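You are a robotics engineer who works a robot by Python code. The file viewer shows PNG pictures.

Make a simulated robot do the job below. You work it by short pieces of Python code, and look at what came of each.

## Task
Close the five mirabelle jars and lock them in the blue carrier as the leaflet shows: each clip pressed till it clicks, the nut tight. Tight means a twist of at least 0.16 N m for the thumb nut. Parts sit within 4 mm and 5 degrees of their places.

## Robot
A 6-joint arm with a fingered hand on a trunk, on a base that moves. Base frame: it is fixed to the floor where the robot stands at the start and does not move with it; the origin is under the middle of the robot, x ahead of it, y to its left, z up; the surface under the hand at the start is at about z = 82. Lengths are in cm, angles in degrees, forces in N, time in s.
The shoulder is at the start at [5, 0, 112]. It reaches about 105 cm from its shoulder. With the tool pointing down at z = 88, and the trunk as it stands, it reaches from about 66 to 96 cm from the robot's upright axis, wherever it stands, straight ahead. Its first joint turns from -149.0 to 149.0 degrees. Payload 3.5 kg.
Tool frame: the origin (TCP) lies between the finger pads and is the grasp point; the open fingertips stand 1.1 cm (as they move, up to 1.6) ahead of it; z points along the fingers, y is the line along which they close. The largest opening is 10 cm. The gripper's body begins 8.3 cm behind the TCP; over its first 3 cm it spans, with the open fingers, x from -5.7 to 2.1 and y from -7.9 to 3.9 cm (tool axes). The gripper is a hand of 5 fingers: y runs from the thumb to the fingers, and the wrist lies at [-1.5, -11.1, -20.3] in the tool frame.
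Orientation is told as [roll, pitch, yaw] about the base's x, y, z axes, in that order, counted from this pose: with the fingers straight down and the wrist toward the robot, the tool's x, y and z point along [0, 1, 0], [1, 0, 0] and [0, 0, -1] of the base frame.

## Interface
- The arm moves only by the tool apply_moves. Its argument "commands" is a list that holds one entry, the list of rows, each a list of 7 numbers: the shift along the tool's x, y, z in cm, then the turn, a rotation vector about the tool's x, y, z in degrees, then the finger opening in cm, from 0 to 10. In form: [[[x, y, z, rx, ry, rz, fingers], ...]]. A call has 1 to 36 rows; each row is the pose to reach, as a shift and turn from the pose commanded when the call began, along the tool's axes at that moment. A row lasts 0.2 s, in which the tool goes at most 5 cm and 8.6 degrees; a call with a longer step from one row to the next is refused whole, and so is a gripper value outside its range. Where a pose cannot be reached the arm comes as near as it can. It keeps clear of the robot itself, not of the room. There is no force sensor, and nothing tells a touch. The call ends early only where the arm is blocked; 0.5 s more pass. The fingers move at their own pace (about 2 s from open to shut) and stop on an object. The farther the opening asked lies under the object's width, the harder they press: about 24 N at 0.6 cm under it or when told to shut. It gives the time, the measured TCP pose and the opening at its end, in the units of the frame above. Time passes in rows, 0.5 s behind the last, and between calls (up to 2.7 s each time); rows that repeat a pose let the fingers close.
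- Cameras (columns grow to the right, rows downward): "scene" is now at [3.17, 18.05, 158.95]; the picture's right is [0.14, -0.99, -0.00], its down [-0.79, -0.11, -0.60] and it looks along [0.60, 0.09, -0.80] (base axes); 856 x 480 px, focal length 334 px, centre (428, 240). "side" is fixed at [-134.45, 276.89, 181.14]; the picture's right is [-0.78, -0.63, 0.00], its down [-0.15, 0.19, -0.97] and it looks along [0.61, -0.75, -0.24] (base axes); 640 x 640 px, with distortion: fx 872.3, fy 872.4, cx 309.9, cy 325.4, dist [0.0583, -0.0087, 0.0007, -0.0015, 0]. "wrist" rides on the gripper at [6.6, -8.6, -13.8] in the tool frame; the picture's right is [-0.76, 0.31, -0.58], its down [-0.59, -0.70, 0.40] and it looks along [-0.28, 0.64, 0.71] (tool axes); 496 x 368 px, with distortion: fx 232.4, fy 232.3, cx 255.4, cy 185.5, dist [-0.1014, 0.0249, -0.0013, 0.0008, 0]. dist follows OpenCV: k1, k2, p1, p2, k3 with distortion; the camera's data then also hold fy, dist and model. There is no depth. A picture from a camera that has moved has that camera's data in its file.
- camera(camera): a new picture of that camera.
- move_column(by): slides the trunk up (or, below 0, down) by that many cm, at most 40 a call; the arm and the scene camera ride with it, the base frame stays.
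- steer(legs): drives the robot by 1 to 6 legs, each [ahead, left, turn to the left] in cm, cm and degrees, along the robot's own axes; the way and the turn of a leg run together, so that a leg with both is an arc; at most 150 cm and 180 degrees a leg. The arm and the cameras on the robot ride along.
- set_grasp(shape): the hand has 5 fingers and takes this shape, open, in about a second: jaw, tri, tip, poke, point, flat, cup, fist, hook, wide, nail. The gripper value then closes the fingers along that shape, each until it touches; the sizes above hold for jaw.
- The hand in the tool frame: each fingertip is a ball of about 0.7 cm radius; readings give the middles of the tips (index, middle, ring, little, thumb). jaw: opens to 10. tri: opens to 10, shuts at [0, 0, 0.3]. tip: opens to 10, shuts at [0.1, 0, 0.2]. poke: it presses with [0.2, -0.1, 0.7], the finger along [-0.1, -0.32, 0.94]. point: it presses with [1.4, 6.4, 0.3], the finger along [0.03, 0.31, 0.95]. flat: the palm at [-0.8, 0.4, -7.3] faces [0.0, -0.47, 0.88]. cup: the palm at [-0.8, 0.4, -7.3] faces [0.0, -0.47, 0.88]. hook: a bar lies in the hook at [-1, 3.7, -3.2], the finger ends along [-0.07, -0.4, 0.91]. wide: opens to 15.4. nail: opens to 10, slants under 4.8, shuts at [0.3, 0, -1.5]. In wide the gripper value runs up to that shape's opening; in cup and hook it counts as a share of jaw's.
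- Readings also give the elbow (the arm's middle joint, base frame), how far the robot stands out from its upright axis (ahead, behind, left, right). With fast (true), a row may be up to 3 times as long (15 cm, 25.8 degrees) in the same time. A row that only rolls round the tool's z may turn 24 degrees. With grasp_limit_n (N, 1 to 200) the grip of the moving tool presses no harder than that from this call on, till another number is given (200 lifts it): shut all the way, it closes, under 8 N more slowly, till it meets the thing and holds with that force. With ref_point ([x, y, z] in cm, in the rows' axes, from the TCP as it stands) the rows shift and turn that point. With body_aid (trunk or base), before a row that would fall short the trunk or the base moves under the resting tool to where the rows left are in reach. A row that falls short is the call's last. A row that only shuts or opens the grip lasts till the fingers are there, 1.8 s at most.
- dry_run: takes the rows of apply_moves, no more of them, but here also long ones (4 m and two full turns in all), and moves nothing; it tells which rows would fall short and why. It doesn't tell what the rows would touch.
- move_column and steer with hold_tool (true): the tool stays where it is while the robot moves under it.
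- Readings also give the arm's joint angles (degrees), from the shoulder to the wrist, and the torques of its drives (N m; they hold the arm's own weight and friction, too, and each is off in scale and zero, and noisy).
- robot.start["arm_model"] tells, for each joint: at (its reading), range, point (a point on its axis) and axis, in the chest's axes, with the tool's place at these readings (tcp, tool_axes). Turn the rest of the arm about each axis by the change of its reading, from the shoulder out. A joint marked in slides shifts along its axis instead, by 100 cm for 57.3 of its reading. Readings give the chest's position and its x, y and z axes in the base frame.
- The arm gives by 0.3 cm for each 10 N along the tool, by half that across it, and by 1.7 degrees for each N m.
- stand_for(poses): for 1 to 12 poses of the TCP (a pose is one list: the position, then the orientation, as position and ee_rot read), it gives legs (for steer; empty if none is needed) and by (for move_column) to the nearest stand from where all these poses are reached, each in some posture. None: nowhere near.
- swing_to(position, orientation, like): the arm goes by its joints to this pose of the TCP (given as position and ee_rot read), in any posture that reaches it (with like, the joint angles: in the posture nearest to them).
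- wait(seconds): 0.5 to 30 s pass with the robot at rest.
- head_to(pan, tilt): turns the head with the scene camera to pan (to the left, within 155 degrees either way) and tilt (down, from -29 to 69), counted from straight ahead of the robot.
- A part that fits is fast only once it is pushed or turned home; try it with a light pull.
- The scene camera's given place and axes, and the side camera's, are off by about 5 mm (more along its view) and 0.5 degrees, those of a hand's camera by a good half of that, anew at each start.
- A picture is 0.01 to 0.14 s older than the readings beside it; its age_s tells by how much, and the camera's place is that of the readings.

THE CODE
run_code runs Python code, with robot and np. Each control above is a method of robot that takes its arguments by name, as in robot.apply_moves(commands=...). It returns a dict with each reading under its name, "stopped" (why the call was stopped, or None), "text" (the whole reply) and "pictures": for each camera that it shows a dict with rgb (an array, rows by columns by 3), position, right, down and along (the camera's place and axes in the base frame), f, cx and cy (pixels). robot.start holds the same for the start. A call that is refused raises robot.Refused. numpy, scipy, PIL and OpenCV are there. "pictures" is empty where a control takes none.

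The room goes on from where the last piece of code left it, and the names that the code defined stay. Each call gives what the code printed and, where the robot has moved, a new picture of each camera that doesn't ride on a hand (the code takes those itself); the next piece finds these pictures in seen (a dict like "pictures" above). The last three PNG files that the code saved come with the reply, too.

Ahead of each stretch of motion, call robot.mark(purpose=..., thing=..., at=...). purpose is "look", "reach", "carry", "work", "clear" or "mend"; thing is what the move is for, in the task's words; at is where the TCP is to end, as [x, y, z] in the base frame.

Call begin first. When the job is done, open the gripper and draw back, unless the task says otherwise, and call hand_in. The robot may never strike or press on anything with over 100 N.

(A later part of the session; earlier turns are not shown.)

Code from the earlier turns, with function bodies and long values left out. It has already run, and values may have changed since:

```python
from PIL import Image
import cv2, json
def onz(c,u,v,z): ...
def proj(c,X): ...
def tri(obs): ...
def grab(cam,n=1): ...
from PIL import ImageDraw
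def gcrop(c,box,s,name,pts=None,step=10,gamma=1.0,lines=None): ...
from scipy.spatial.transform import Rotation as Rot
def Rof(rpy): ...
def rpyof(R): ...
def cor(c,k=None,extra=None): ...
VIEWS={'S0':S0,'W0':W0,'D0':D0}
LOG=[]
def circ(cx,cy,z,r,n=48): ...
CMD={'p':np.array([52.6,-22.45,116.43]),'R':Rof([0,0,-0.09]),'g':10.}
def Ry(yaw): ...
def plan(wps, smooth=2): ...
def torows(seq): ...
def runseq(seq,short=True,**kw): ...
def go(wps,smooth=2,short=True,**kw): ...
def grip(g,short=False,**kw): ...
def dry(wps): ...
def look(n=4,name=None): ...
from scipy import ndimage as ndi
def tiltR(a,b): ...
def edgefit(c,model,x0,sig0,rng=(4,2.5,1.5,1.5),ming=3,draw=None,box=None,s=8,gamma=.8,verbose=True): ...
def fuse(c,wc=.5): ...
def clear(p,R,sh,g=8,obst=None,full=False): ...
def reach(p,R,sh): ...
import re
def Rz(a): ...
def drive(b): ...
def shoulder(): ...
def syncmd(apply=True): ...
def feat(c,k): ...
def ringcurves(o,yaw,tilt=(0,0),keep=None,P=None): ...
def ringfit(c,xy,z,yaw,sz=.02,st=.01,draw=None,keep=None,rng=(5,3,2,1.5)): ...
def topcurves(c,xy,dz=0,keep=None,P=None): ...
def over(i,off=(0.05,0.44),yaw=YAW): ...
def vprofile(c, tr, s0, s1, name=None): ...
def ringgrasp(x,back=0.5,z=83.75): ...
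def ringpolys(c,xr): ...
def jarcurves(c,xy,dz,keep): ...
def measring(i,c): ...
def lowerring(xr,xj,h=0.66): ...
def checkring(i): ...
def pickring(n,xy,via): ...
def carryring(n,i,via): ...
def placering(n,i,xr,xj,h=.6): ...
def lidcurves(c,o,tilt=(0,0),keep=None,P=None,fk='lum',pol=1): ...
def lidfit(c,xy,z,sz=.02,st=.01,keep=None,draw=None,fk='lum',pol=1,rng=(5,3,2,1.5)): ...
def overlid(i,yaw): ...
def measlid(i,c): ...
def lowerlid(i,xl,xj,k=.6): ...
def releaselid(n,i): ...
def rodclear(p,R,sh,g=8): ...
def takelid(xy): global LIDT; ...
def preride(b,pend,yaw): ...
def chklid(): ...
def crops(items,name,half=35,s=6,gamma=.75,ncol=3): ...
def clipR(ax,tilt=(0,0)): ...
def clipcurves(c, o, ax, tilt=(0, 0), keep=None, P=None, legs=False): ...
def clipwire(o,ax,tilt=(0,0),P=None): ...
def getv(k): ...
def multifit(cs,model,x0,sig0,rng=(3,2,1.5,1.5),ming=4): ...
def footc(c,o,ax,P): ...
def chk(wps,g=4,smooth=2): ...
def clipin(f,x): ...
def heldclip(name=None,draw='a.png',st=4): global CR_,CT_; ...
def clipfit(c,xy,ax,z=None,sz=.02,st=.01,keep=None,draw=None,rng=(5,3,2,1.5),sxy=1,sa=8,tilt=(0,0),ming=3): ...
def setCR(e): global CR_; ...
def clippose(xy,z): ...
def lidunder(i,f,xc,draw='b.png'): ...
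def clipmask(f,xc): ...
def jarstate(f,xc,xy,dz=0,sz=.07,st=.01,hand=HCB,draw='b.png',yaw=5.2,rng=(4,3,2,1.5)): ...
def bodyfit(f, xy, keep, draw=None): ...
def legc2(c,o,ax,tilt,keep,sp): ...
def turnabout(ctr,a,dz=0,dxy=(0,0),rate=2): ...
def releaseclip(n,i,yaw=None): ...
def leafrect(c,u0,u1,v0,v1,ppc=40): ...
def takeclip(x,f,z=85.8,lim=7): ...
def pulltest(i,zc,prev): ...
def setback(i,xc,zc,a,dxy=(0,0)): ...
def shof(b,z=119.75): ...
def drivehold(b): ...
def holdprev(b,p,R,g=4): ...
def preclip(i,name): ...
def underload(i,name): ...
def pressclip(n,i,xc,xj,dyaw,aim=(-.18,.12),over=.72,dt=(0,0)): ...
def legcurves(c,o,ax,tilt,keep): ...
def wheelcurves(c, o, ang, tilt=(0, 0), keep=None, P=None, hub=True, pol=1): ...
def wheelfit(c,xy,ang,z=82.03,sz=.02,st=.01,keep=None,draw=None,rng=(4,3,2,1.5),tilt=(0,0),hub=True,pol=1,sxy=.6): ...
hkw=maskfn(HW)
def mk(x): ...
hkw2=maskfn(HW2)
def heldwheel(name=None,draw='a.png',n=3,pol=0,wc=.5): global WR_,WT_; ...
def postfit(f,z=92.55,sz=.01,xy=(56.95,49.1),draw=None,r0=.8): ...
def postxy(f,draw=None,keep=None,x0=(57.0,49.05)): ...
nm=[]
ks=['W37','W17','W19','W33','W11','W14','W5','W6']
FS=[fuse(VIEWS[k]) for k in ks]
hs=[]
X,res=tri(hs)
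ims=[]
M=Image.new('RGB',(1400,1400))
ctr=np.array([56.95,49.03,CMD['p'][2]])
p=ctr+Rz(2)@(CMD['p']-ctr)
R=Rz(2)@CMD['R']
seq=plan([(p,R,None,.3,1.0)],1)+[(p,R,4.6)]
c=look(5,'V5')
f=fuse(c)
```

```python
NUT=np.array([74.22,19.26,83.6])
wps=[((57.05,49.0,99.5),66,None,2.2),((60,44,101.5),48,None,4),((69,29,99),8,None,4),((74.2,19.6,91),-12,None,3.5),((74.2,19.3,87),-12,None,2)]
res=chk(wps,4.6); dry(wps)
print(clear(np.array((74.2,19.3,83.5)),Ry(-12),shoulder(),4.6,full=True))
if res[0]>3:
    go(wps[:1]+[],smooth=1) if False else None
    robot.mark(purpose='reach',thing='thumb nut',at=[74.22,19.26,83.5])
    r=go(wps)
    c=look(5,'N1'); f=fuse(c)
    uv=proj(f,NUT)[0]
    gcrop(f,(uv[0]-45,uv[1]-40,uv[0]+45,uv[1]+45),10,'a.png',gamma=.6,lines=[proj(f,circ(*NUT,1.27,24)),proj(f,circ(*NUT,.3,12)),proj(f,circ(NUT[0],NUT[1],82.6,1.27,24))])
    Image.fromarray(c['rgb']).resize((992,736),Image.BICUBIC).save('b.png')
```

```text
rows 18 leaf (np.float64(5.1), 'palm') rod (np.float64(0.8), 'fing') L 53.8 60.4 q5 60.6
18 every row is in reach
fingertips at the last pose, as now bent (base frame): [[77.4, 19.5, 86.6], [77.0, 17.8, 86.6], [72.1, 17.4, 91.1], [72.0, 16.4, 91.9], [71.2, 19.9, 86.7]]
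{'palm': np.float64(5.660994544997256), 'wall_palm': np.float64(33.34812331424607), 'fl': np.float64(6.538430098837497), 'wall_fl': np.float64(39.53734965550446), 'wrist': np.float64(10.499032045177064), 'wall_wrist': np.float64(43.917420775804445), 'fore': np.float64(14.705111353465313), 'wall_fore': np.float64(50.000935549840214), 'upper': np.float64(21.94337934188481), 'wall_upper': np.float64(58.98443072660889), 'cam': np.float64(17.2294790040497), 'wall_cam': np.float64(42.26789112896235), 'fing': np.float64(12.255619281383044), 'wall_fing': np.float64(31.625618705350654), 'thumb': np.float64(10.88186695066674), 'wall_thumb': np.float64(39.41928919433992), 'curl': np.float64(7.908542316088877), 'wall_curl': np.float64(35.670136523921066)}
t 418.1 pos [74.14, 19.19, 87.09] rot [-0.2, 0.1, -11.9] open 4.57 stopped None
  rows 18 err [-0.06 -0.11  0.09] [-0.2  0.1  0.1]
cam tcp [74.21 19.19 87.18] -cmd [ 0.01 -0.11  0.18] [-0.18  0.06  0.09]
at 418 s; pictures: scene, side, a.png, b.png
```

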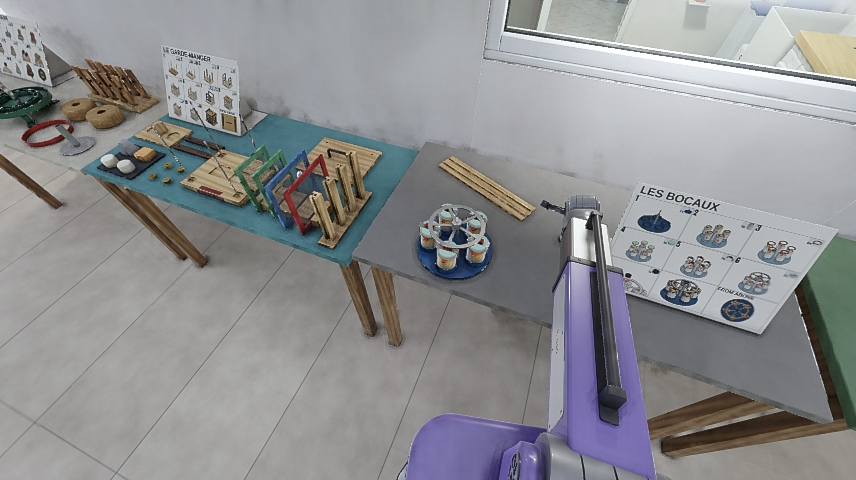

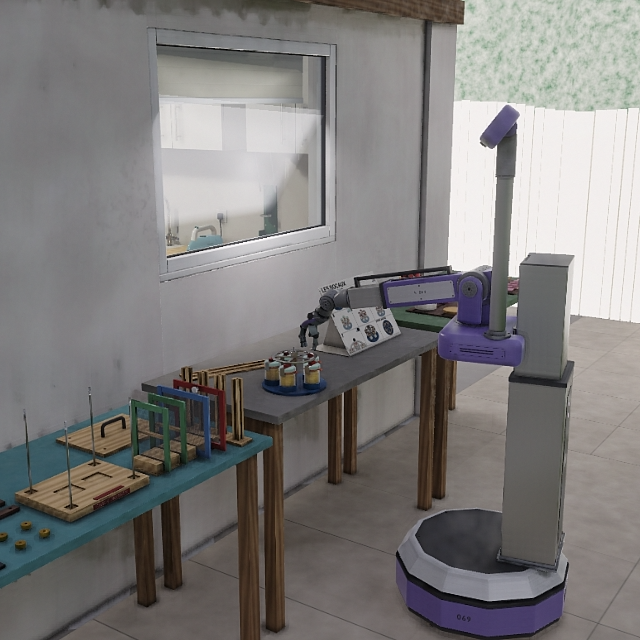

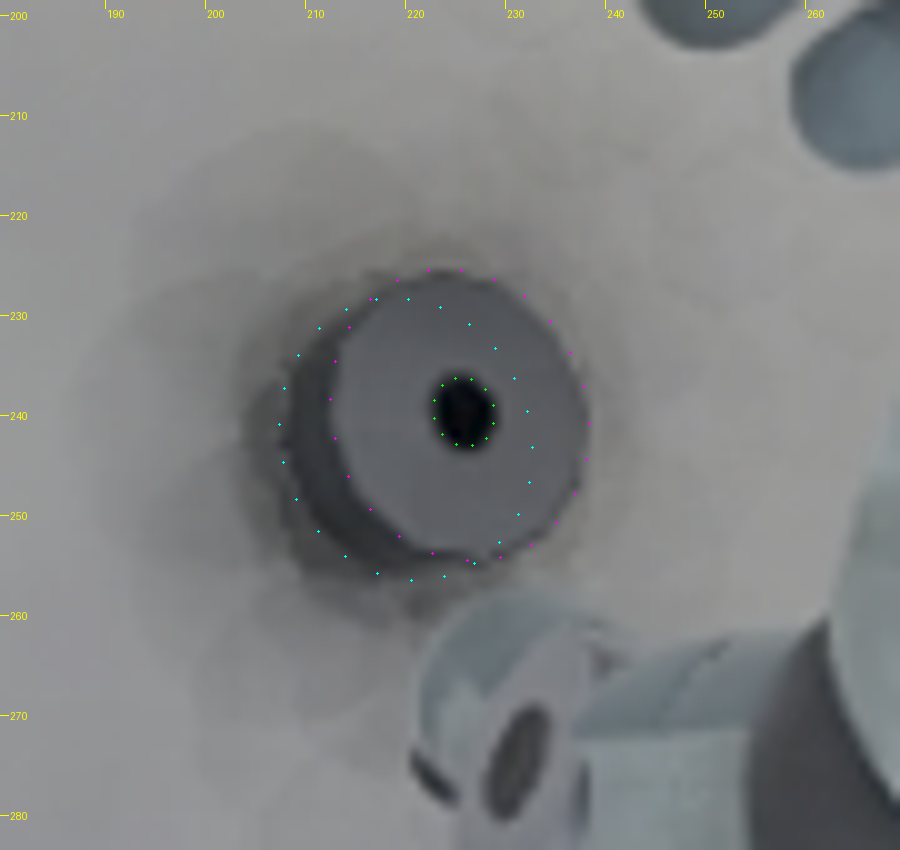

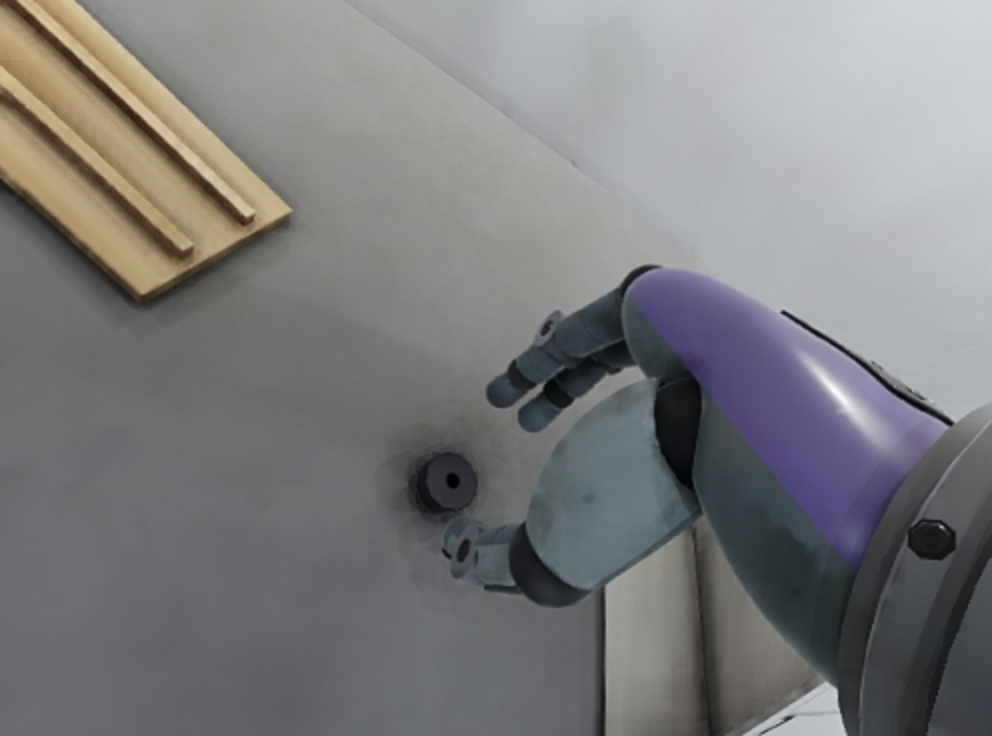

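```python
def nutcurves(c,o,tilt=(0,0),keep=None,RN=1.26,rh=.31,pol=-1):
    R=tiltR(*tilt); o=np.array(o,float); T=lambda X:o+np.array(X,float)@R.T
    v=R.T@(np.array(c['position'])-o); a0=np.arctan2(v[1],v[0])
    far=np.linspace(a0+np.pi/2,a0+3*np.pi/2,22); near=np.linspace(a0-1.1,a0+1.1,14)
    arc=lambda a,r_,z:np.stack([r_*np.cos(a),r_*np.sin(a),0*a+z],1)
    return [(T(arc(far,RN,0)),'lum',pol,o,keep),(T(arc(near,RN,0)),'lum',1,o,keep),(T(circ(0,0,0,rh,16)),'lum',-1,o,keep)]
xn=edgefit(f,lambda x:nutcurves(f,x[:3],RN=x[3],rh=x[4]),[*NUT,1.26,.31],[.3,.3,.01,.05,.05],rng=(2.5,2,1.5),draw='a.png',gamma=.6)
RN_,rhN_=xn[3:5]
off=f['p']-CMD['p']; print('off',off)
pg=np.array([xn[0],xn[1],83.45])-Ry(-12)@[.05,-.08,0]-np.r_[off[:2]*.5,0]
r=go([(pg,-12,4.0,1.3)],short=False)
c=look(4,'N2'); f=fuse(c)
xn2=edgefit(f,lambda x:nutcurves(f,x[:3],RN=RN_,rh=rhN_),xn[:3],[.3,.3,.1],rng=(2.5,2,1.5),draw='b.png',gamma=.6)
print('nut in tool',f['R'].T@(xn2-f['p']))
```

```text
fit [74.214 19.248 83.6    1.252  0.333] +- [0.02 0.02 0.01 0.01 0.02] n [22, 14, 16] mad 0.18
off [-0.013 -0.054  0.065]
t 419.5 pos [74.34, 19.15, 83.38] rot [-0.2, 0.1, -11.9] open 3.99 stopped None
 tips [[0.89, 2.54, 0.42], [-0.97, 2.79, 0.42], [-2.39, -1.66, -4.09], [-3.32, -1.61, -4.91], [-0.03, -2.77, 0.28]]
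 q [10.1, 74.9, 0.0, 7.6, -17.8, -40.8, 29.2] tau [0.48, 14.01, -0.55, -6.4, 0.2, 0.51, 0.15]
 base [-0.29, 10.71, 17.8] chest [-0.24, 10.95, 119.76] 17.46
  rows 5 err [ 0.05 -0.06 -0.07] [-0.2  0.1  0.1]
cam tcp [74.18 19.29 83.47] -cmd [-0.11  0.08  0.02] [-0.17  0.02  0.1 ]
fit [74.266 19.232 83.553] +- [0.04 0.05 0.09] n [12, 13, 16] mad 0.16
nut in tool [ 0.018 -0.015 -0.118]
at 420 s; pictures: scene, side, a.png, b.png
```

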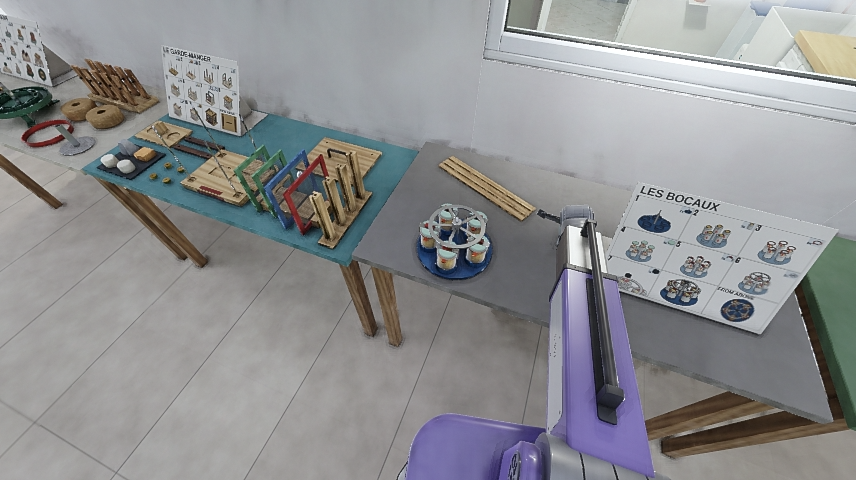

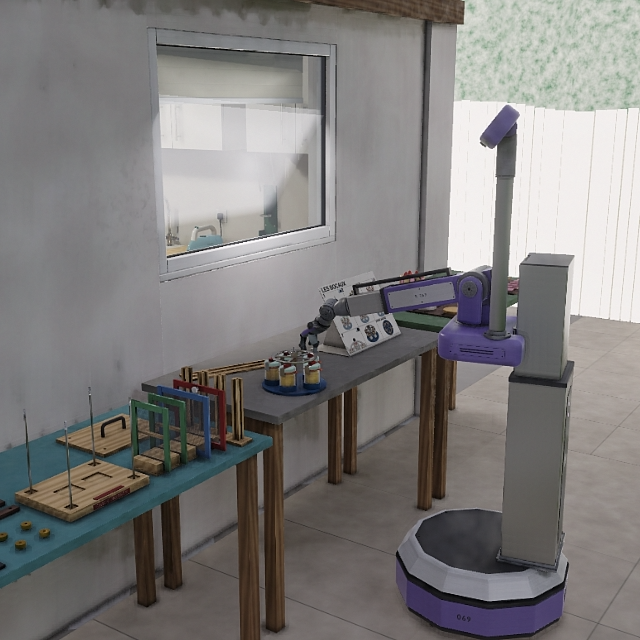

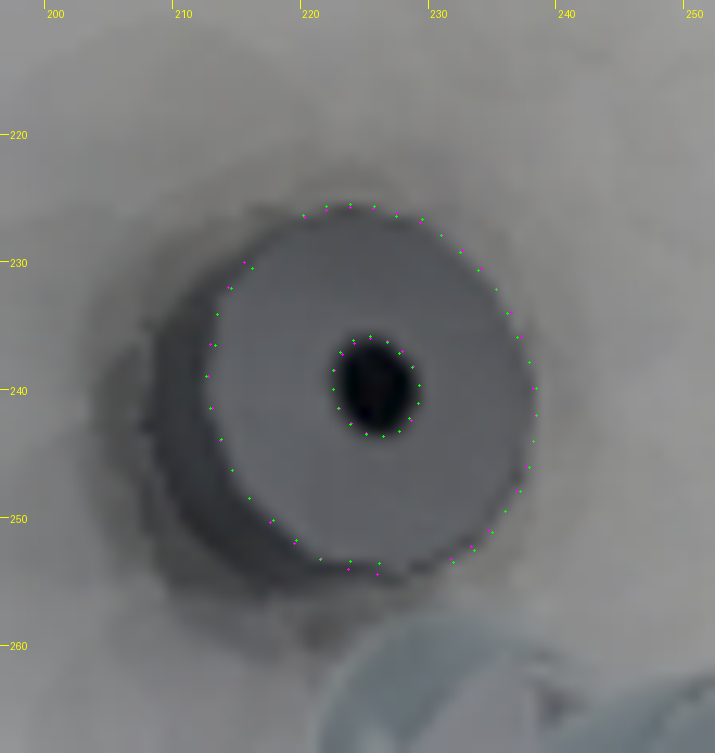

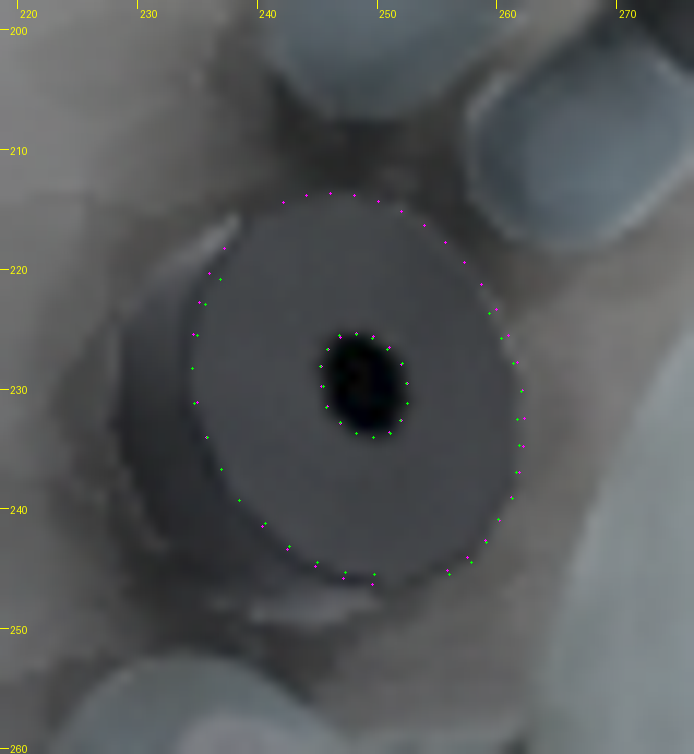

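```python
r=grip(0,grasp_limit_n=8)
c=look(5,'N3'); f=fuse(c)
xn3=edgefit(f,lambda x:nutcurves(f,x[:3],RN=RN_,rh=rhN_,pol=0),[*xn2[:2],83.58],[.3,.3,.02],rng=(2.5,2,1.5),draw='b.png',gamma=.6)
NT_=f['R'].T@(xn3-f['p']); print('nut in tool',NT_)
gcrop(f,(210,195,290,275),11,'a.png',gamma=.6)
```

```text
t 421.1 pos [74.34, 19.13, 83.39] rot [-0.2, 0.1, -11.9] open 1.82 stopped None
 tips [[0.91, 1.74, 0.38], [-0.87, 1.61, 0.39], [-2.33, -1.78, -4.39], [-3.23, -1.71, -5.27], [0.02, -1.71, 0.45]]
 q [10.1, 74.9, 0.0, 7.6, -17.8, -40.8, 29.2] tau [-0.02, 14.51, -0.85, -6.48, 0.14, 0.41, 0.27]
 base [-0.29, 10.71, 17.8] chest [-0.24, 10.94, 119.76] 17.46
  rows 1 err [ 0.05 -0.08 -0.06] [-0.2  0.1  0.1]
cam tcp [74.17 19.27 83.48] -cmd [-0.12  0.06  0.03] [-0.16  0.03  0.09]
fit [74.434 19.184 83.578] +- [0.02 0.02 0.02] n [20, 9, 16] mad 0.23
nut in tool [ 0.016  0.158 -0.138]
at 421 s; pictures: scene, side, b.png, a.png
```

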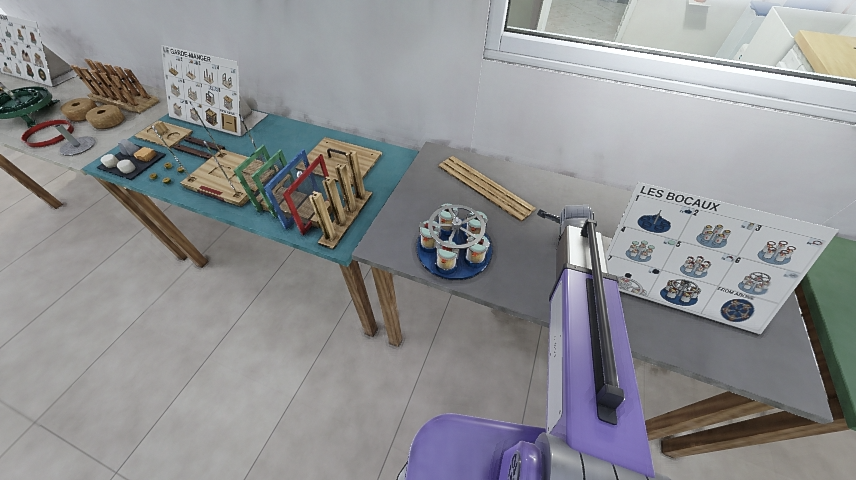

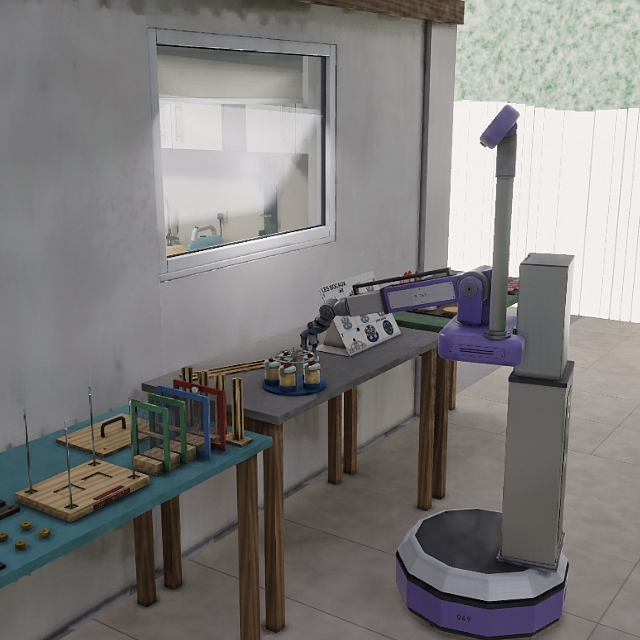

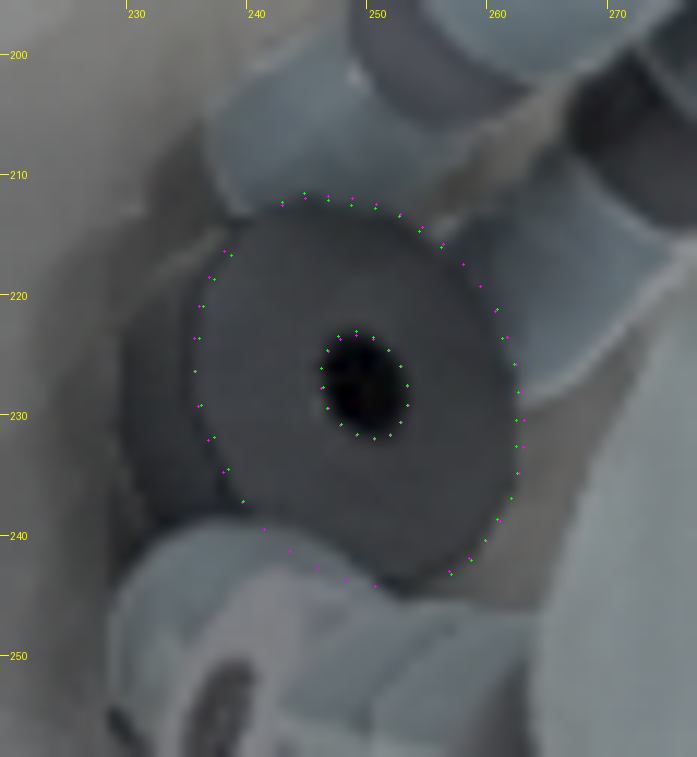

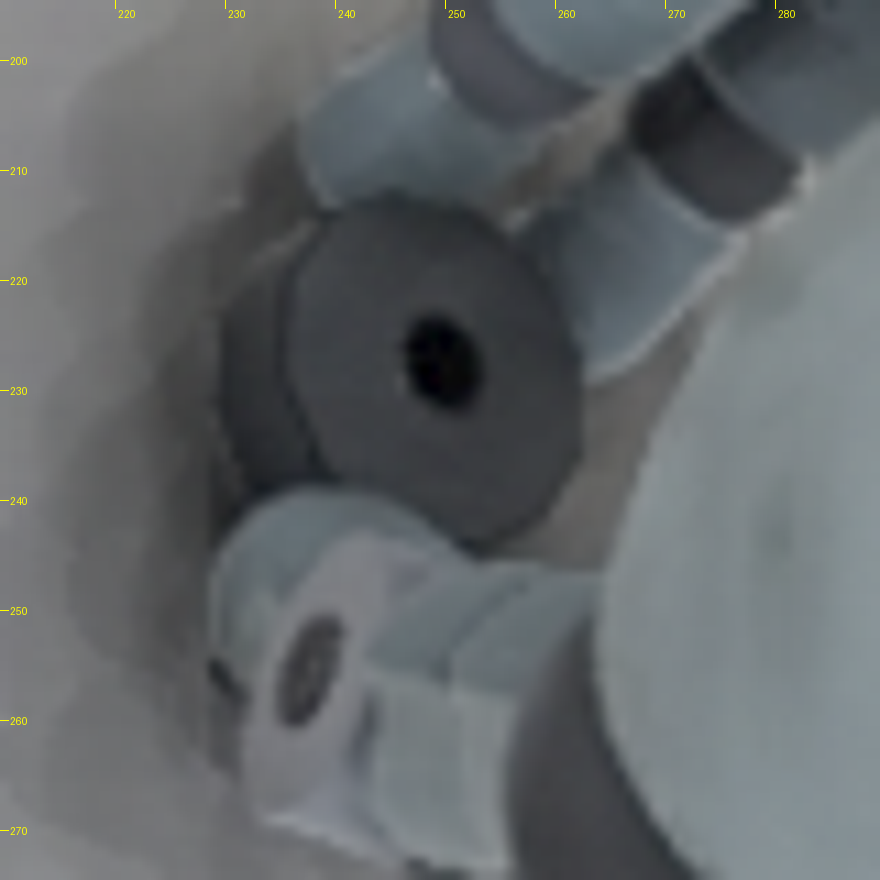

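```python
sh=shoulder(); print(sh)
RODXY=np.array([56.95,49.0])
for y in range(-110,191,20): print(y,np.round(reach((*RODXY,97),Ry(y),sh),1),clear(np.array((*RODXY,97)),Ry(y),sh,4))
seq=[(np.array((74.3,19.2,95.)),Ry(-12),0),(np.array((66,33,102.)),Ry(40),0),(np.array((*RODXY,101.)),Ry(100),0)]+[(np.array((*RODXY,97.)),Ry(y),0) for y in range(110,201,10)]
print(robot.dry_run(commands=[torows(seq)])['text'])
seq=[(np.array((74.3,19.2,95.)),Ry(-12),0),(np.array((66,33,102.)),Ry(0),0),(np.array((*RODXY,101.)),Ry(0),0)]+[(np.array((*RODXY,96.)),Ry(y),0) for y in range(-20,-131,-10)]
print(robot.dry_run(commands=[torows(seq)])['text'])
print(robot.start['arm_model'])
```

```text
[  4.53  12.44 119.76]
-110 [ 72.6 119.9] (np.float64(38.1), 'fing')
-90 [ 69.8 112.5] (np.float64(37.2), 'fing')
-70 [ 66.3 102.7] (np.float64(36.9), 'fing')
-50 [62.4 91.2] (np.float64(37.2), 'fing')
-30 [58.7 78.6] (np.float64(37.8), 'curl')
-10 [55.5 66. ] (np.float64(37.5), 'curl')
10 [53.4 55.5] (np.float64(37.7), 'curl')
30 [52.8 50.4] (np.float64(38.0), 'curl')
50 [53.8 52.9] (np.float64(36.3), 'wrist')
70 [56.3 61.6] (np.float64(33.1), 'wrist')
90 [59.7 73.2] (np.float64(30.8), 'wrist')
110 [63.5 85.3] (np.float64(30.0), 'wrist')
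130 [67.3 97. ] (np.float64(30.8), 'wrist')
150 [ 70.7 107.3] (np.float64(30.6), 'cam')
170 [ 73.2 115.9] (np.float64(31.4), 'cam')
190 [ 74.7 122. ] (np.float64(34.0), 'cam')
would fall short: row 10, 11, 12, 13 (row 10: joint 5 at its end (1 is at the shoulder); short by 0.2 cm and 91.0 degrees; no clear posture reaches the last pose from here; it does with the base 31.8 cm ahead and -31.8 to the left; it does with the tool turned by [5.0, -14.0, 0.0] degrees about the base axes; with body_aid the robot looks for a place from which the rows are in reach)
fingertips at the last pose, as now bent (base frame): [[55.7, 47.5, 96.6], [55.2, 49.3, 96.6], [57.9, 51.7, 101.4], [57.5, 52.6, 102.2], [58.6, 49.5, 96.7]]
would fall short: row 13, 14, 15 (row 13: joint 5 at its end (1 is at the shoulder); short by 0.1 cm and 10.0 degrees; no clear posture reaches the last pose from here; it does with the base 0.0 cm ahead and 45.0 to the left; it does with the tool turned by [11.0, -10.0, 0.0] degrees about the base axes; with body_aid the robot looks for a place from which the rows are in reach)
fingertips at the last pose, as now bent (base frame): [[56.6, 47.1, 95.6], [55.3, 48.3, 95.6], [56.4, 51.8, 100.4], [55.6, 52.3, 101.2], [58.1, 50.3, 95.7]]
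{'at': [39.41, 104.65, 0.0, 10.48, 23.22, -75.65, -39.34], 'range': [[-147.0, 147.0], [38.0, 138.0], [0.0, 0.0], [0.0, 19.0], [-164.0, 164.0], [-115.0, 115.0], [-172.0, 172.0]], 'point': [[4.94, 0.03, -12.97], [4.93, 0.03, 0.03], [31.83, -22.08, 9.17], [46.99, -34.54, 14.31], [46.99, -34.54, 14.31], [54.47, -40.68, 16.85], [58.38, -40.68, 11.66]], 'axis': [[0.0006, -0.0003, -1.0], [-0.6349, -0.7726, -0.0002], [0.0, 0.0, 0.0], [0.7473, -0.6142, 0.2536], [0.7473, -0.6142, 0.2536], [-0.5061, -0.7735, -0.3816], [0.6023, -0.0003, -0.7983]], 'slides': [False, False, False, True, False, False, False], 'tcp': [65.6, -39.19, -3.44], 'tool_axes': [[0.0001, 1.0, -0.0003], [1.0, -0.0001, 0.0006], [0.0006, -0.0003, -1.0]]}
at 421 s; pictures: scene, side
```

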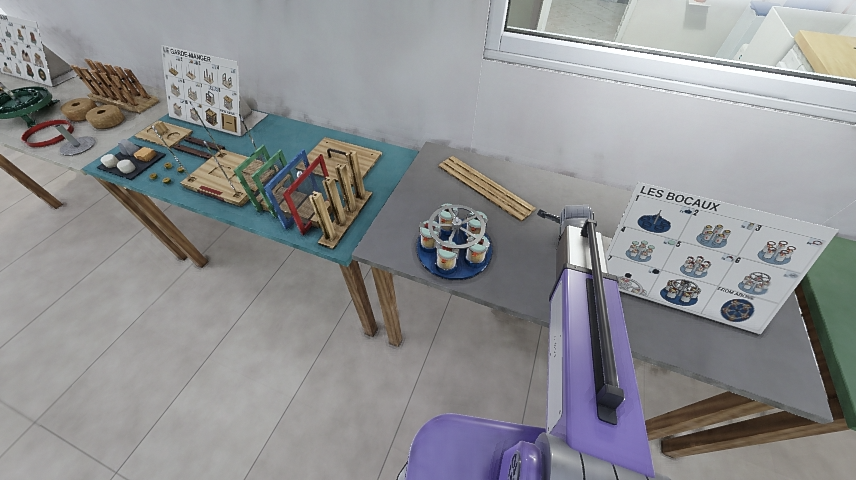

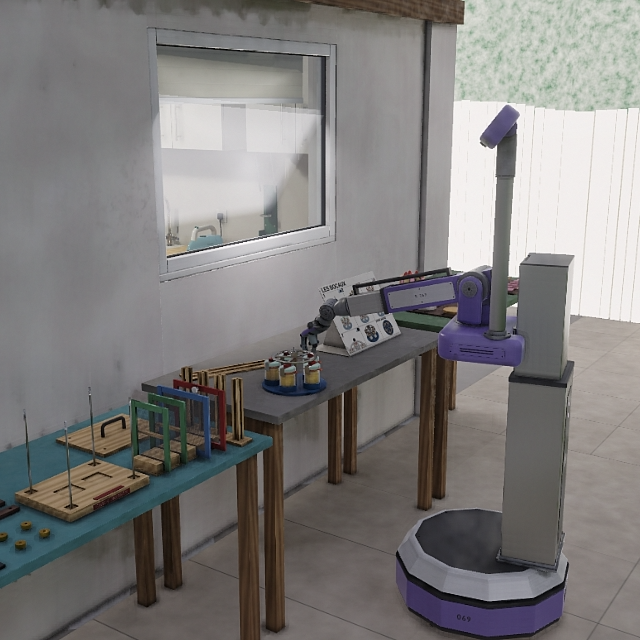

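```python
pe=np.array([56.95,49.0,100.3])-Ry(150)@np.r_[NT_[:2],0]
wps=[(CMD['p']+[0,0,1.6],None,None,.8),((73.8,21,92),-2,None,2.5),((69,29,100),35,None,3),((60,44,103),105,None,3),(pe+[0,0,1.5],142,None,3),(pe,150,None,1.5)]
res=chk(wps,2); dry(wps)
if res[0]>3:
    robot.mark(purpose='carry',thing='thumb nut',at=[56.95,49.0,97.5])
    r=go(wps,short=False)
    c=look(5,'N4'); f=fuse(c)
    xn4=edgefit(f,lambda x:nutcurves(f,x[:3],RN=RN_,rh=rhN_,pol=0),f['p']+f['R']@NT_,[.3,.3,.03],rng=(2.5,2,1.5),draw='b.png',gamma=.6)
    print('nut in tool',f['R'].T@(xn4-f['p']))
    gcrop(f,(190,195,290,275),10,'a.png',gamma=.7,lines=[proj(f,circ(56.95,49,96.35,.3,12)),proj(f,circ(56.95,49,94.58,1.3,24))])
    Image.fromarray(c['rgb']).resize((992,736),Image.BICUBIC).save('c.png')
```

```text
rows 26 leaf (np.float64(5.5), 'palm') rod (np.float64(1.9), 'fing') L 56.9 70.7 q5 109.7
26 would fall short: row 20, 21, 22, 23, 24, 25, 26 (row 20: the arm would meet the robot's body; short by 1.4 cm and 7.0 degrees; another posture of the arm reaches the last pose; with body_aid the robot looks for a place from which the rows are in reach)
fingertips at the last pose, as now bent (base frame): [[55.2, 49.0, 99.9], [56.2, 50.5, 99.9], [59.8, 50.0, 104.7], [60.2, 50.8, 105.5], [58.6, 48.1, 100.0]]
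t 425.6 pos [60.19, 43.87, 102.82] rot [0.0, 0.2, 104.0] open 1.89 stopped None
 tips [[0.91, 1.74, 0.38], [-0.91, 1.57, 0.27], [-2.33, -1.88, -5.42], [-3.25, -1.73, -6.38], [0.02, -1.71, 0.45]]
 q [-1.8, 93.1, 0.0, 8.8, 36.8, -89.3, -83.9] tau [-0.01, 15.2, -0.29, 2.67, 1.33, -0.28, 0.3]
 base [-0.29, 10.71, 17.8] chest [-0.25, 10.99, 119.76] 17.46
  rows 26 err [ 3.1  -5.06  2.52] [ -0.2  -0.1 -46. ]
t: 425.6
position: [60.19, 43.87, 102.82]
ee_rot: [0.0, 0.2, 104.0]
opening: 1.89
shape: tri
fingertips: [[0.91, 1.74, 0.38], [-0.91, 1.57, 0.27], [-2.33, -1.88, -5.42], [-3.25, -1.73, -6.38], [0.02, -1.71, 0.45]]
joint angles: [-1.8, 93.1, 0.0, 8.8, 36.8, -89.3, -83.9]
joint torques: [-0.01, 15.2, -0.29, 2.67, 1.33, -0.28, 0.3]
elbow: [54.63, 30.04, 122.63]
out of reach, approached as far as the arm can: row 20 (row 20: the arm would meet the robot's body; short by 1.1 cm and 6.0 degrees)
joints allow a turn about the tool's z of: [190.0, 0.0]
trunk travel left (down, up): [-69.3, 1.7]
robot x, y, heading: [-0.29, 10.71, 17.8]
stands out: [73.9, 34.8, 31.0, 31.1]
chest position: [-0.25, 10.99, 119.76]
chest axes: [[0.9539, 0.3, -0.0009], [-0.3, 0.9539, -0.0008], [0.0006, 0.001, 1.0]]
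head pan, tilt: [8.2, 52.9]
Traceback (most recent call last):
  File "code199", line 6, in <module>
    r=go(wps,short=False)
  File "code10", line 62, in go
    def go(wps,smooth=2,short=True,**kw): return runseq(plan(wps,smooth),short,**kw)
                                                 ~~~~~~^^^^^^^^^^^^^^^^^^^^^^^^^^^^^
  File "code10", line 60, in runseq
    if r['stopped'] or np.linalg.norm(e)>1.5: print(r['text']); raise RuntimeError('stopped')
                                                                ^^^^^^^^^^^^^^^^^^^^^^^^^^^^^
RuntimeError: stopped
at 426 s; pictures: scene, side
```

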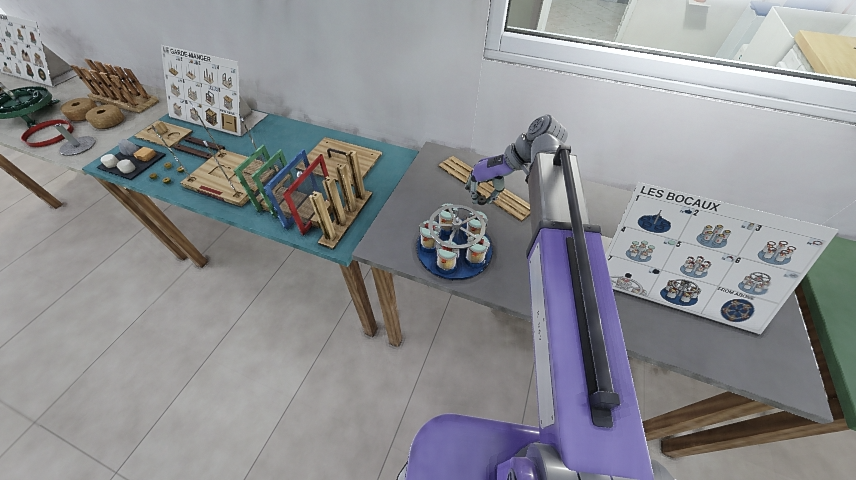

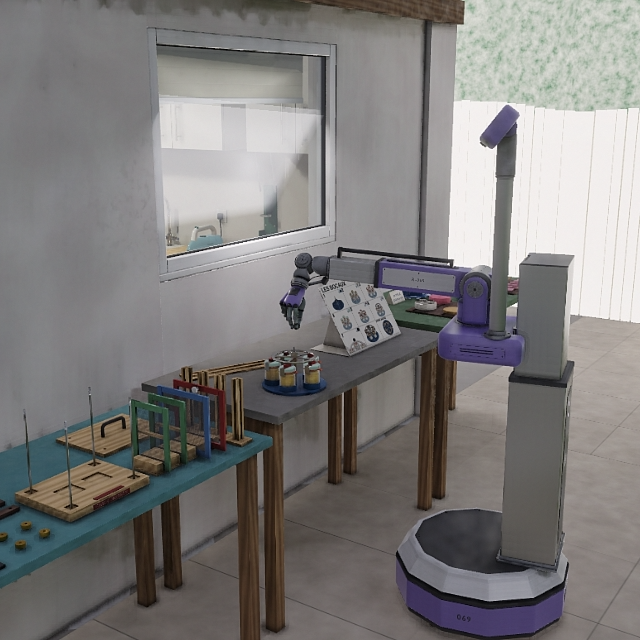

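```python
CMD.update(p=np.array(LOG[-1]['position']),R=Rof(LOG[-1]['ee_rot']),g=0); syncmd(); print(CMD['p'],rpyof(CMD['R']))
for z in (100.3,97.8,96):
    seq=[(np.array((58.5,46.5,102.)),Ry(98),0),(np.array((*RODXY,z)),Ry(95),0)]+[(np.array((*RODXY,z)),Ry(y),0) for y in range(98,165,3)]
    print(z,robot.dry_run(commands=[torows(seq)])['text'][:260])
for z in (97.8,96):
    seq=[(np.array((58.5,46.5,102.)),Ry(98),0),(np.array((*RODXY,z)),Ry(95),0)]+[(np.array((*RODXY,z)),Ry(y),0) for y in range(90,-111,-7)]
    print(z,robot.dry_run(commands=[torows(seq)])['text'][:260])
```

```text
code42:9: UserWarning: Optimal rotation is not uniquely or poorly defined for the given sets of vectors.
  X=np.array(X,float);Y=np.array(Y); Rr=Rot.align_vectors(Y-Y.mean(0),X-X.mean(0))[0].as_matrix(); p=Y.mean(0)-Rr@(X.mean(0)+tips.mean(0))
sync: dp [3.43 0.38 1.52] dR [ 24.65 -97.52 -17.23] 2
[ 60.19  43.87 102.82] [  0.    0.2 104. ]
100.3 every row is in reach
fingertips at the last pose, as now bent (base frame): [[55.1, 48.4, 99.9], [55.7, 50.1, 100.0], [59.4, 50.5, 105.8], [59.5, 51.4, 106.6], [58.6, 48.3, 100.0]]
97.8 every row is in reach
fingertips at the last pose, as now bent (base frame): [[55.1, 48.4, 97.4], [55.7, 50.1, 97.5], [59.4, 50.5, 103.3], [59.5, 51.4, 104.1], [58.6, 48.3, 97.5]]
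96 every row is in reach
fingertips at the last pose, as now bent (base frame): [[55.1, 48.4, 95.6], [55.7, 50.1, 95.7], [59.4, 50.5, 101.5], [59.5, 51.4, 102.3], [58.6, 48.4, 95.7]]
97.8 would fall short: row 27, 28, 29, 30, 31 (row 27: joint 5 at its end (1 is at the shoulder); short by 0.1 cm and 114.0 degrees; no clear posture reaches the last pose from here; it does with the base 14.1 cm ahead and 14.1 to the left; it does with the tool tu
96 would fall short: row 27, 28, 29, 30, 31 (row 27: joint 5 at its end (1 is at the shoulder); short by 0.3 cm and 110.0 degrees; no clear posture reaches the last pose from here; it does with the base 0.0 cm ahead and 10.0 to the left; it does with the tool tur
at 426 s; pictures: scene, side
```

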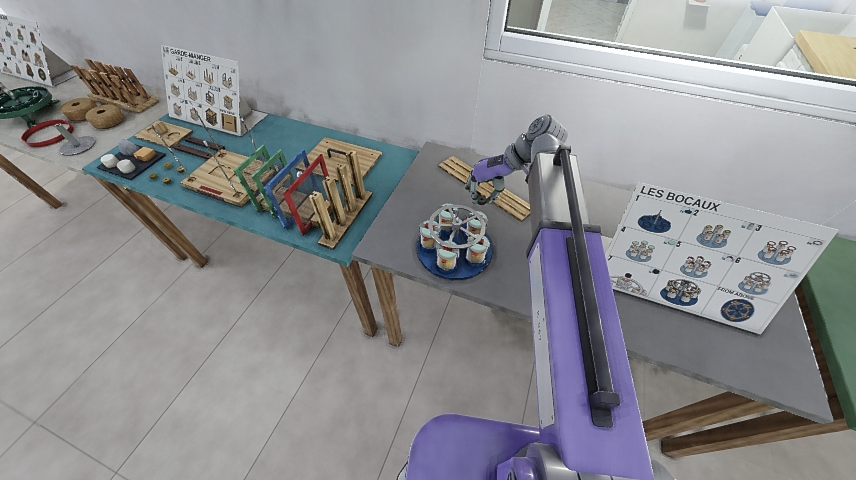

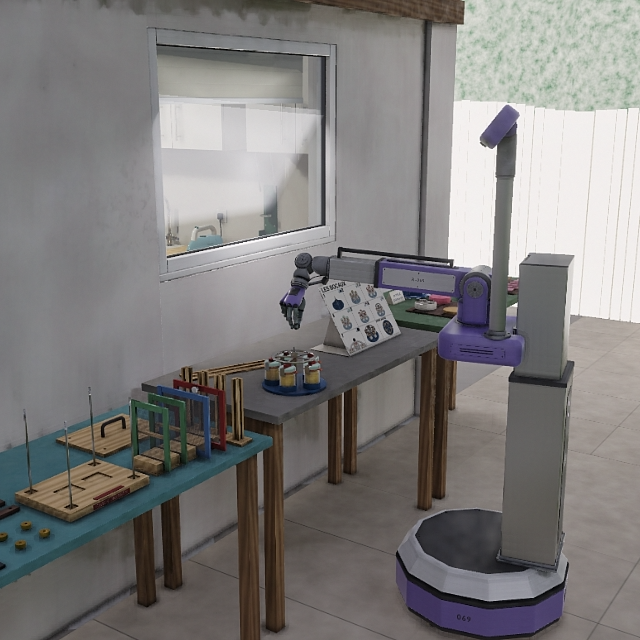

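```python
def syncmd2(rz=30,apply=True):
    tips=np.array(LOG[-1]['fingertips']); X=[];Y=[]
    ds=[[0,0,0],[8.03,0,-2.02],[-8.06,0,-1.04],[0,8.01,-2.07],[0,-8.04,-1.01],[0.02,.03,-8.05],[6.07,6.05,-3.03],[-6.02,-6.08,-3.06],[6.04,-6.01,4.03],[-6.09,6.03,4.08],[0.04,.06,9.05]]
    for d in ds:
        t=robot.dry_run(commands=[[[0,0,0,0,0,rz,float(CMD['g'])],d+[0,0,rz,float(CMD['g'])]]])['text']
        if 'every row is in reach' not in t: continue
        Y.append(np.mean(json.loads(re.search(r'\(base frame\): (\[\[.*?\]\])',t).group(1)),0)); X.append(d)
    X=np.array(X,float);Y=np.array(Y); Rr=Rot.align_vectors(Y-Y.mean(0),X-X.mean(0))[0].as_matrix(); p=Y.mean(0)-Rr@(X.mean(0)+Rz(rz)@tips.mean(0))
    print('sync: dp',(p-CMD['p']).round(2),'dR',np.degrees(Rot.from_matrix(Rr@CMD['R'].T).as_rotvec()).round(2),len(X))
    if apply and len(X)>=5: CMD['p']=p; CMD['R']=Rr
syncmd2()
pe=np.array([56.95,49.0,100.3])-Ry(150)@np.r_[NT_[:2],0]
for w in ([((57.6,48,100.6),108,None,2),(pe,150,None,2)],[((57.2,48.6,100.3),104,None,2),(pe,150,None,2)]):
    seq=plan(w); print(len(seq),robot.dry_run(commands=[torows(seq)])['text'][:200])
for z in (101.5,101,100.3,99,97.8):
    seq=[(np.array((58.5,46.5,102.)),Ry(98),0),(np.array((*RODXY,z)),Ry(95),0)]+[(np.array((*RODXY,z)),Ry(y),0) for y in np.arange(98,148,1.5)]
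    print(z,robot.dry_run(commands=[torows(seq)])['text'][:200])
```

```text
sync: dp [ 0.02 -0.2  -0.01] dR [ 0.16 -0.01  0.22] 11
11 every row is in reach
fingertips at the last pose, as now bent (base frame): [[55.2, 49.0, 99.9], [56.2, 50.5, 100.0], [59.9, 50.0, 105.8], [60.2, 50.8, 106.6], [58.6, 48.1, 100.0]]
11 every row is in reach
fingertips at the last pose, as now bent (base frame): [[55.2, 49.0, 99.9], [56.2, 50.5, 100.0], [59.9, 50.0, 105.8], [60.2, 50.8, 106.6], [58.6, 48.1, 100.0]]
101.5 would fall short: row 19, 20, 21, 22, 23, 24, 25, 26, 27, 28, 29, 30, 31, 32, 33, 34, 35, 36 (row 19: the arm would meet the robot's body; short by 0.1 cm and 4.0 degrees; another posture of the arm r
101 every row is in reach
fingertips at the last pose, as now bent (base frame): [[55.0, 49.2, 100.6], [56.1, 50.6, 100.7], [59.8, 49.9, 106.5], [60.1, 50.8, 107.3], [58.4, 48.1, 100.7]]
100.3 every row is in reach
fingertips at the last pose, as now bent (base frame): [[55.1, 49.2, 99.9], [56.1, 50.6, 100.0], [59.8, 49.9, 105.8], [60.1, 50.8, 106.6], [58.4, 48.1, 100.0]]
99 every row is in reach
fingertips at the last pose, as now bent (base frame): [[55.0, 49.2, 98.6], [56.1, 50.6, 98.7], [59.8, 49.9, 104.5], [60.1, 50.8, 105.3], [58.4, 48.1, 98.7]]
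97.8 every row is in reach
fingertips at the last pose, as now bent (base frame): [[55.0, 49.2, 97.4], [56.1, 50.6, 97.5], [59.8, 49.9, 103.3], [60.1, 50.8, 104.1], [58.4, 48.1, 97.5]]
at 426 s; pictures: scene, side
```

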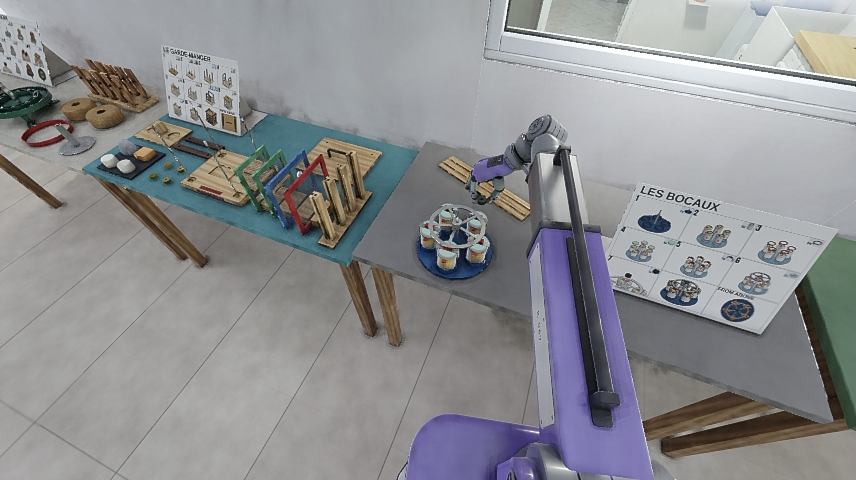

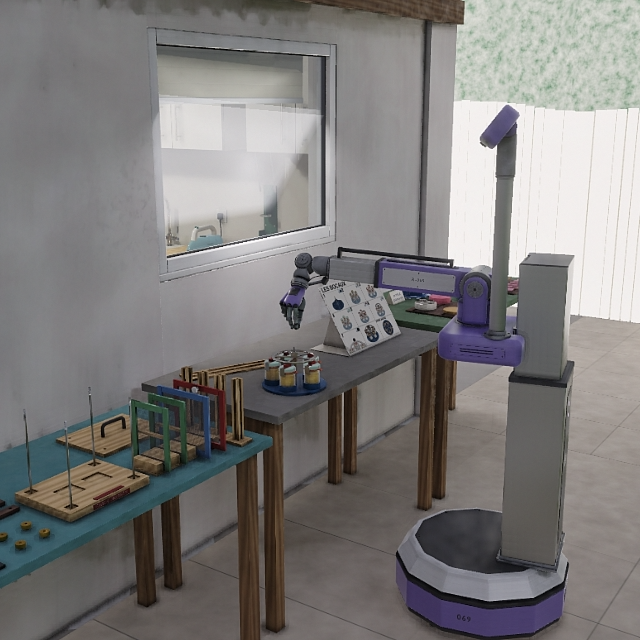

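```python
pe=np.array([56.95,49.0,100.0])-Ry(150)@np.r_[NT_[:2],0]
w=[((57.4,48.4,100.2),106,None,2.2),(pe,150,None,2)]
seq=plan(w); t=robot.dry_run(commands=[torows(seq)])['text']; print(len(seq),t[:100])
def nutfit(f,NT,draw='b.png',sz=.03,keep=None):
    xn=edgefit(f,lambda x:nutcurves(f,x[:3],RN=RN_,rh=rhN_,pol=0,keep=keep),f['p']+f['R']@NT,[.3,.3,sz],rng=(2.5,2,1.5),draw=draw,gamma=.6)
    print('nut',xn.round(2),'in tool',(f['R'].T@(xn-f['p'])).round(3)); return xn
if 'every row' in t:
    r=go(w,short=False)
    c=look(5,'N4'); f=fuse(c)
    xn4=nutfit(f,NT_)
    gcrop(f,(190,195,290,275),10,'a.png',gamma=.7,lines=[proj(f,circ(56.95,49,96.35,.3,12)),proj(f,circ(56.95,49,94.58,1.3,24))])
    x=wheelfit(f,(56.95,49.0),40.4,z=92.6,sz=.1,st=.3,keep=hkw2,draw='c.png',pol=0,rng=(3,2,1.5),sxy=.3)
```

```text
11 every row is in reach
fingertips at the last pose, as now bent (base frame): [[55.2, 49.0, 99.6], [5
t 428.9 pos [57.14, 49.06, 99.9] rot [0.0, -0.1, 149.8] open 1.84 stopped None
 tips [[0.91, 1.74, 0.38], [-0.82, 1.5, 0.33], [-2.33, -1.88, -5.42], [-3.25, -1.73, -6.38], [0.12, -1.7, 0.32]]
 q [-9.5, 90.5, 0.0, 13.0, 32.6, -109.4, -117.0] tau [-0.14, 15.75, -0.97, 1.69, 1.17, -0.56, 0.21]
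 base [-0.29, 10.71, 17.8] chest [-0.26, 11.08, 119.71] 17.46
  rows 11 err [ 0.05  0.13 -0.1 ] [ 0.1  0.1 -0.2]
cam tcp [ 57.21  48.86 100.12] -cmd [ 0.12 -0.08  0.12] [ 0.11  0.1  -0.25]
fit [ 57.005  48.986 100.131] +- [0.02 0.03 0.03] n [14, 7, 16] mad 0.15
nut [ 57.    48.99 100.13] in tool [ 0.036  0.129 -0.132]
fit [56.813 48.99  92.651 40.095  0.176  0.029] +- [0.01 0.01 0.03 0.17 0.24 0.2 ] n [41, 2, 2, 8, 6, 3, 2, 9, 8, 7, 8, 8, 8, 9, 7, 8, 24, 7] mad 0.29
at 429 s; pictures: scene, side, b.png, a.png, c.png
```

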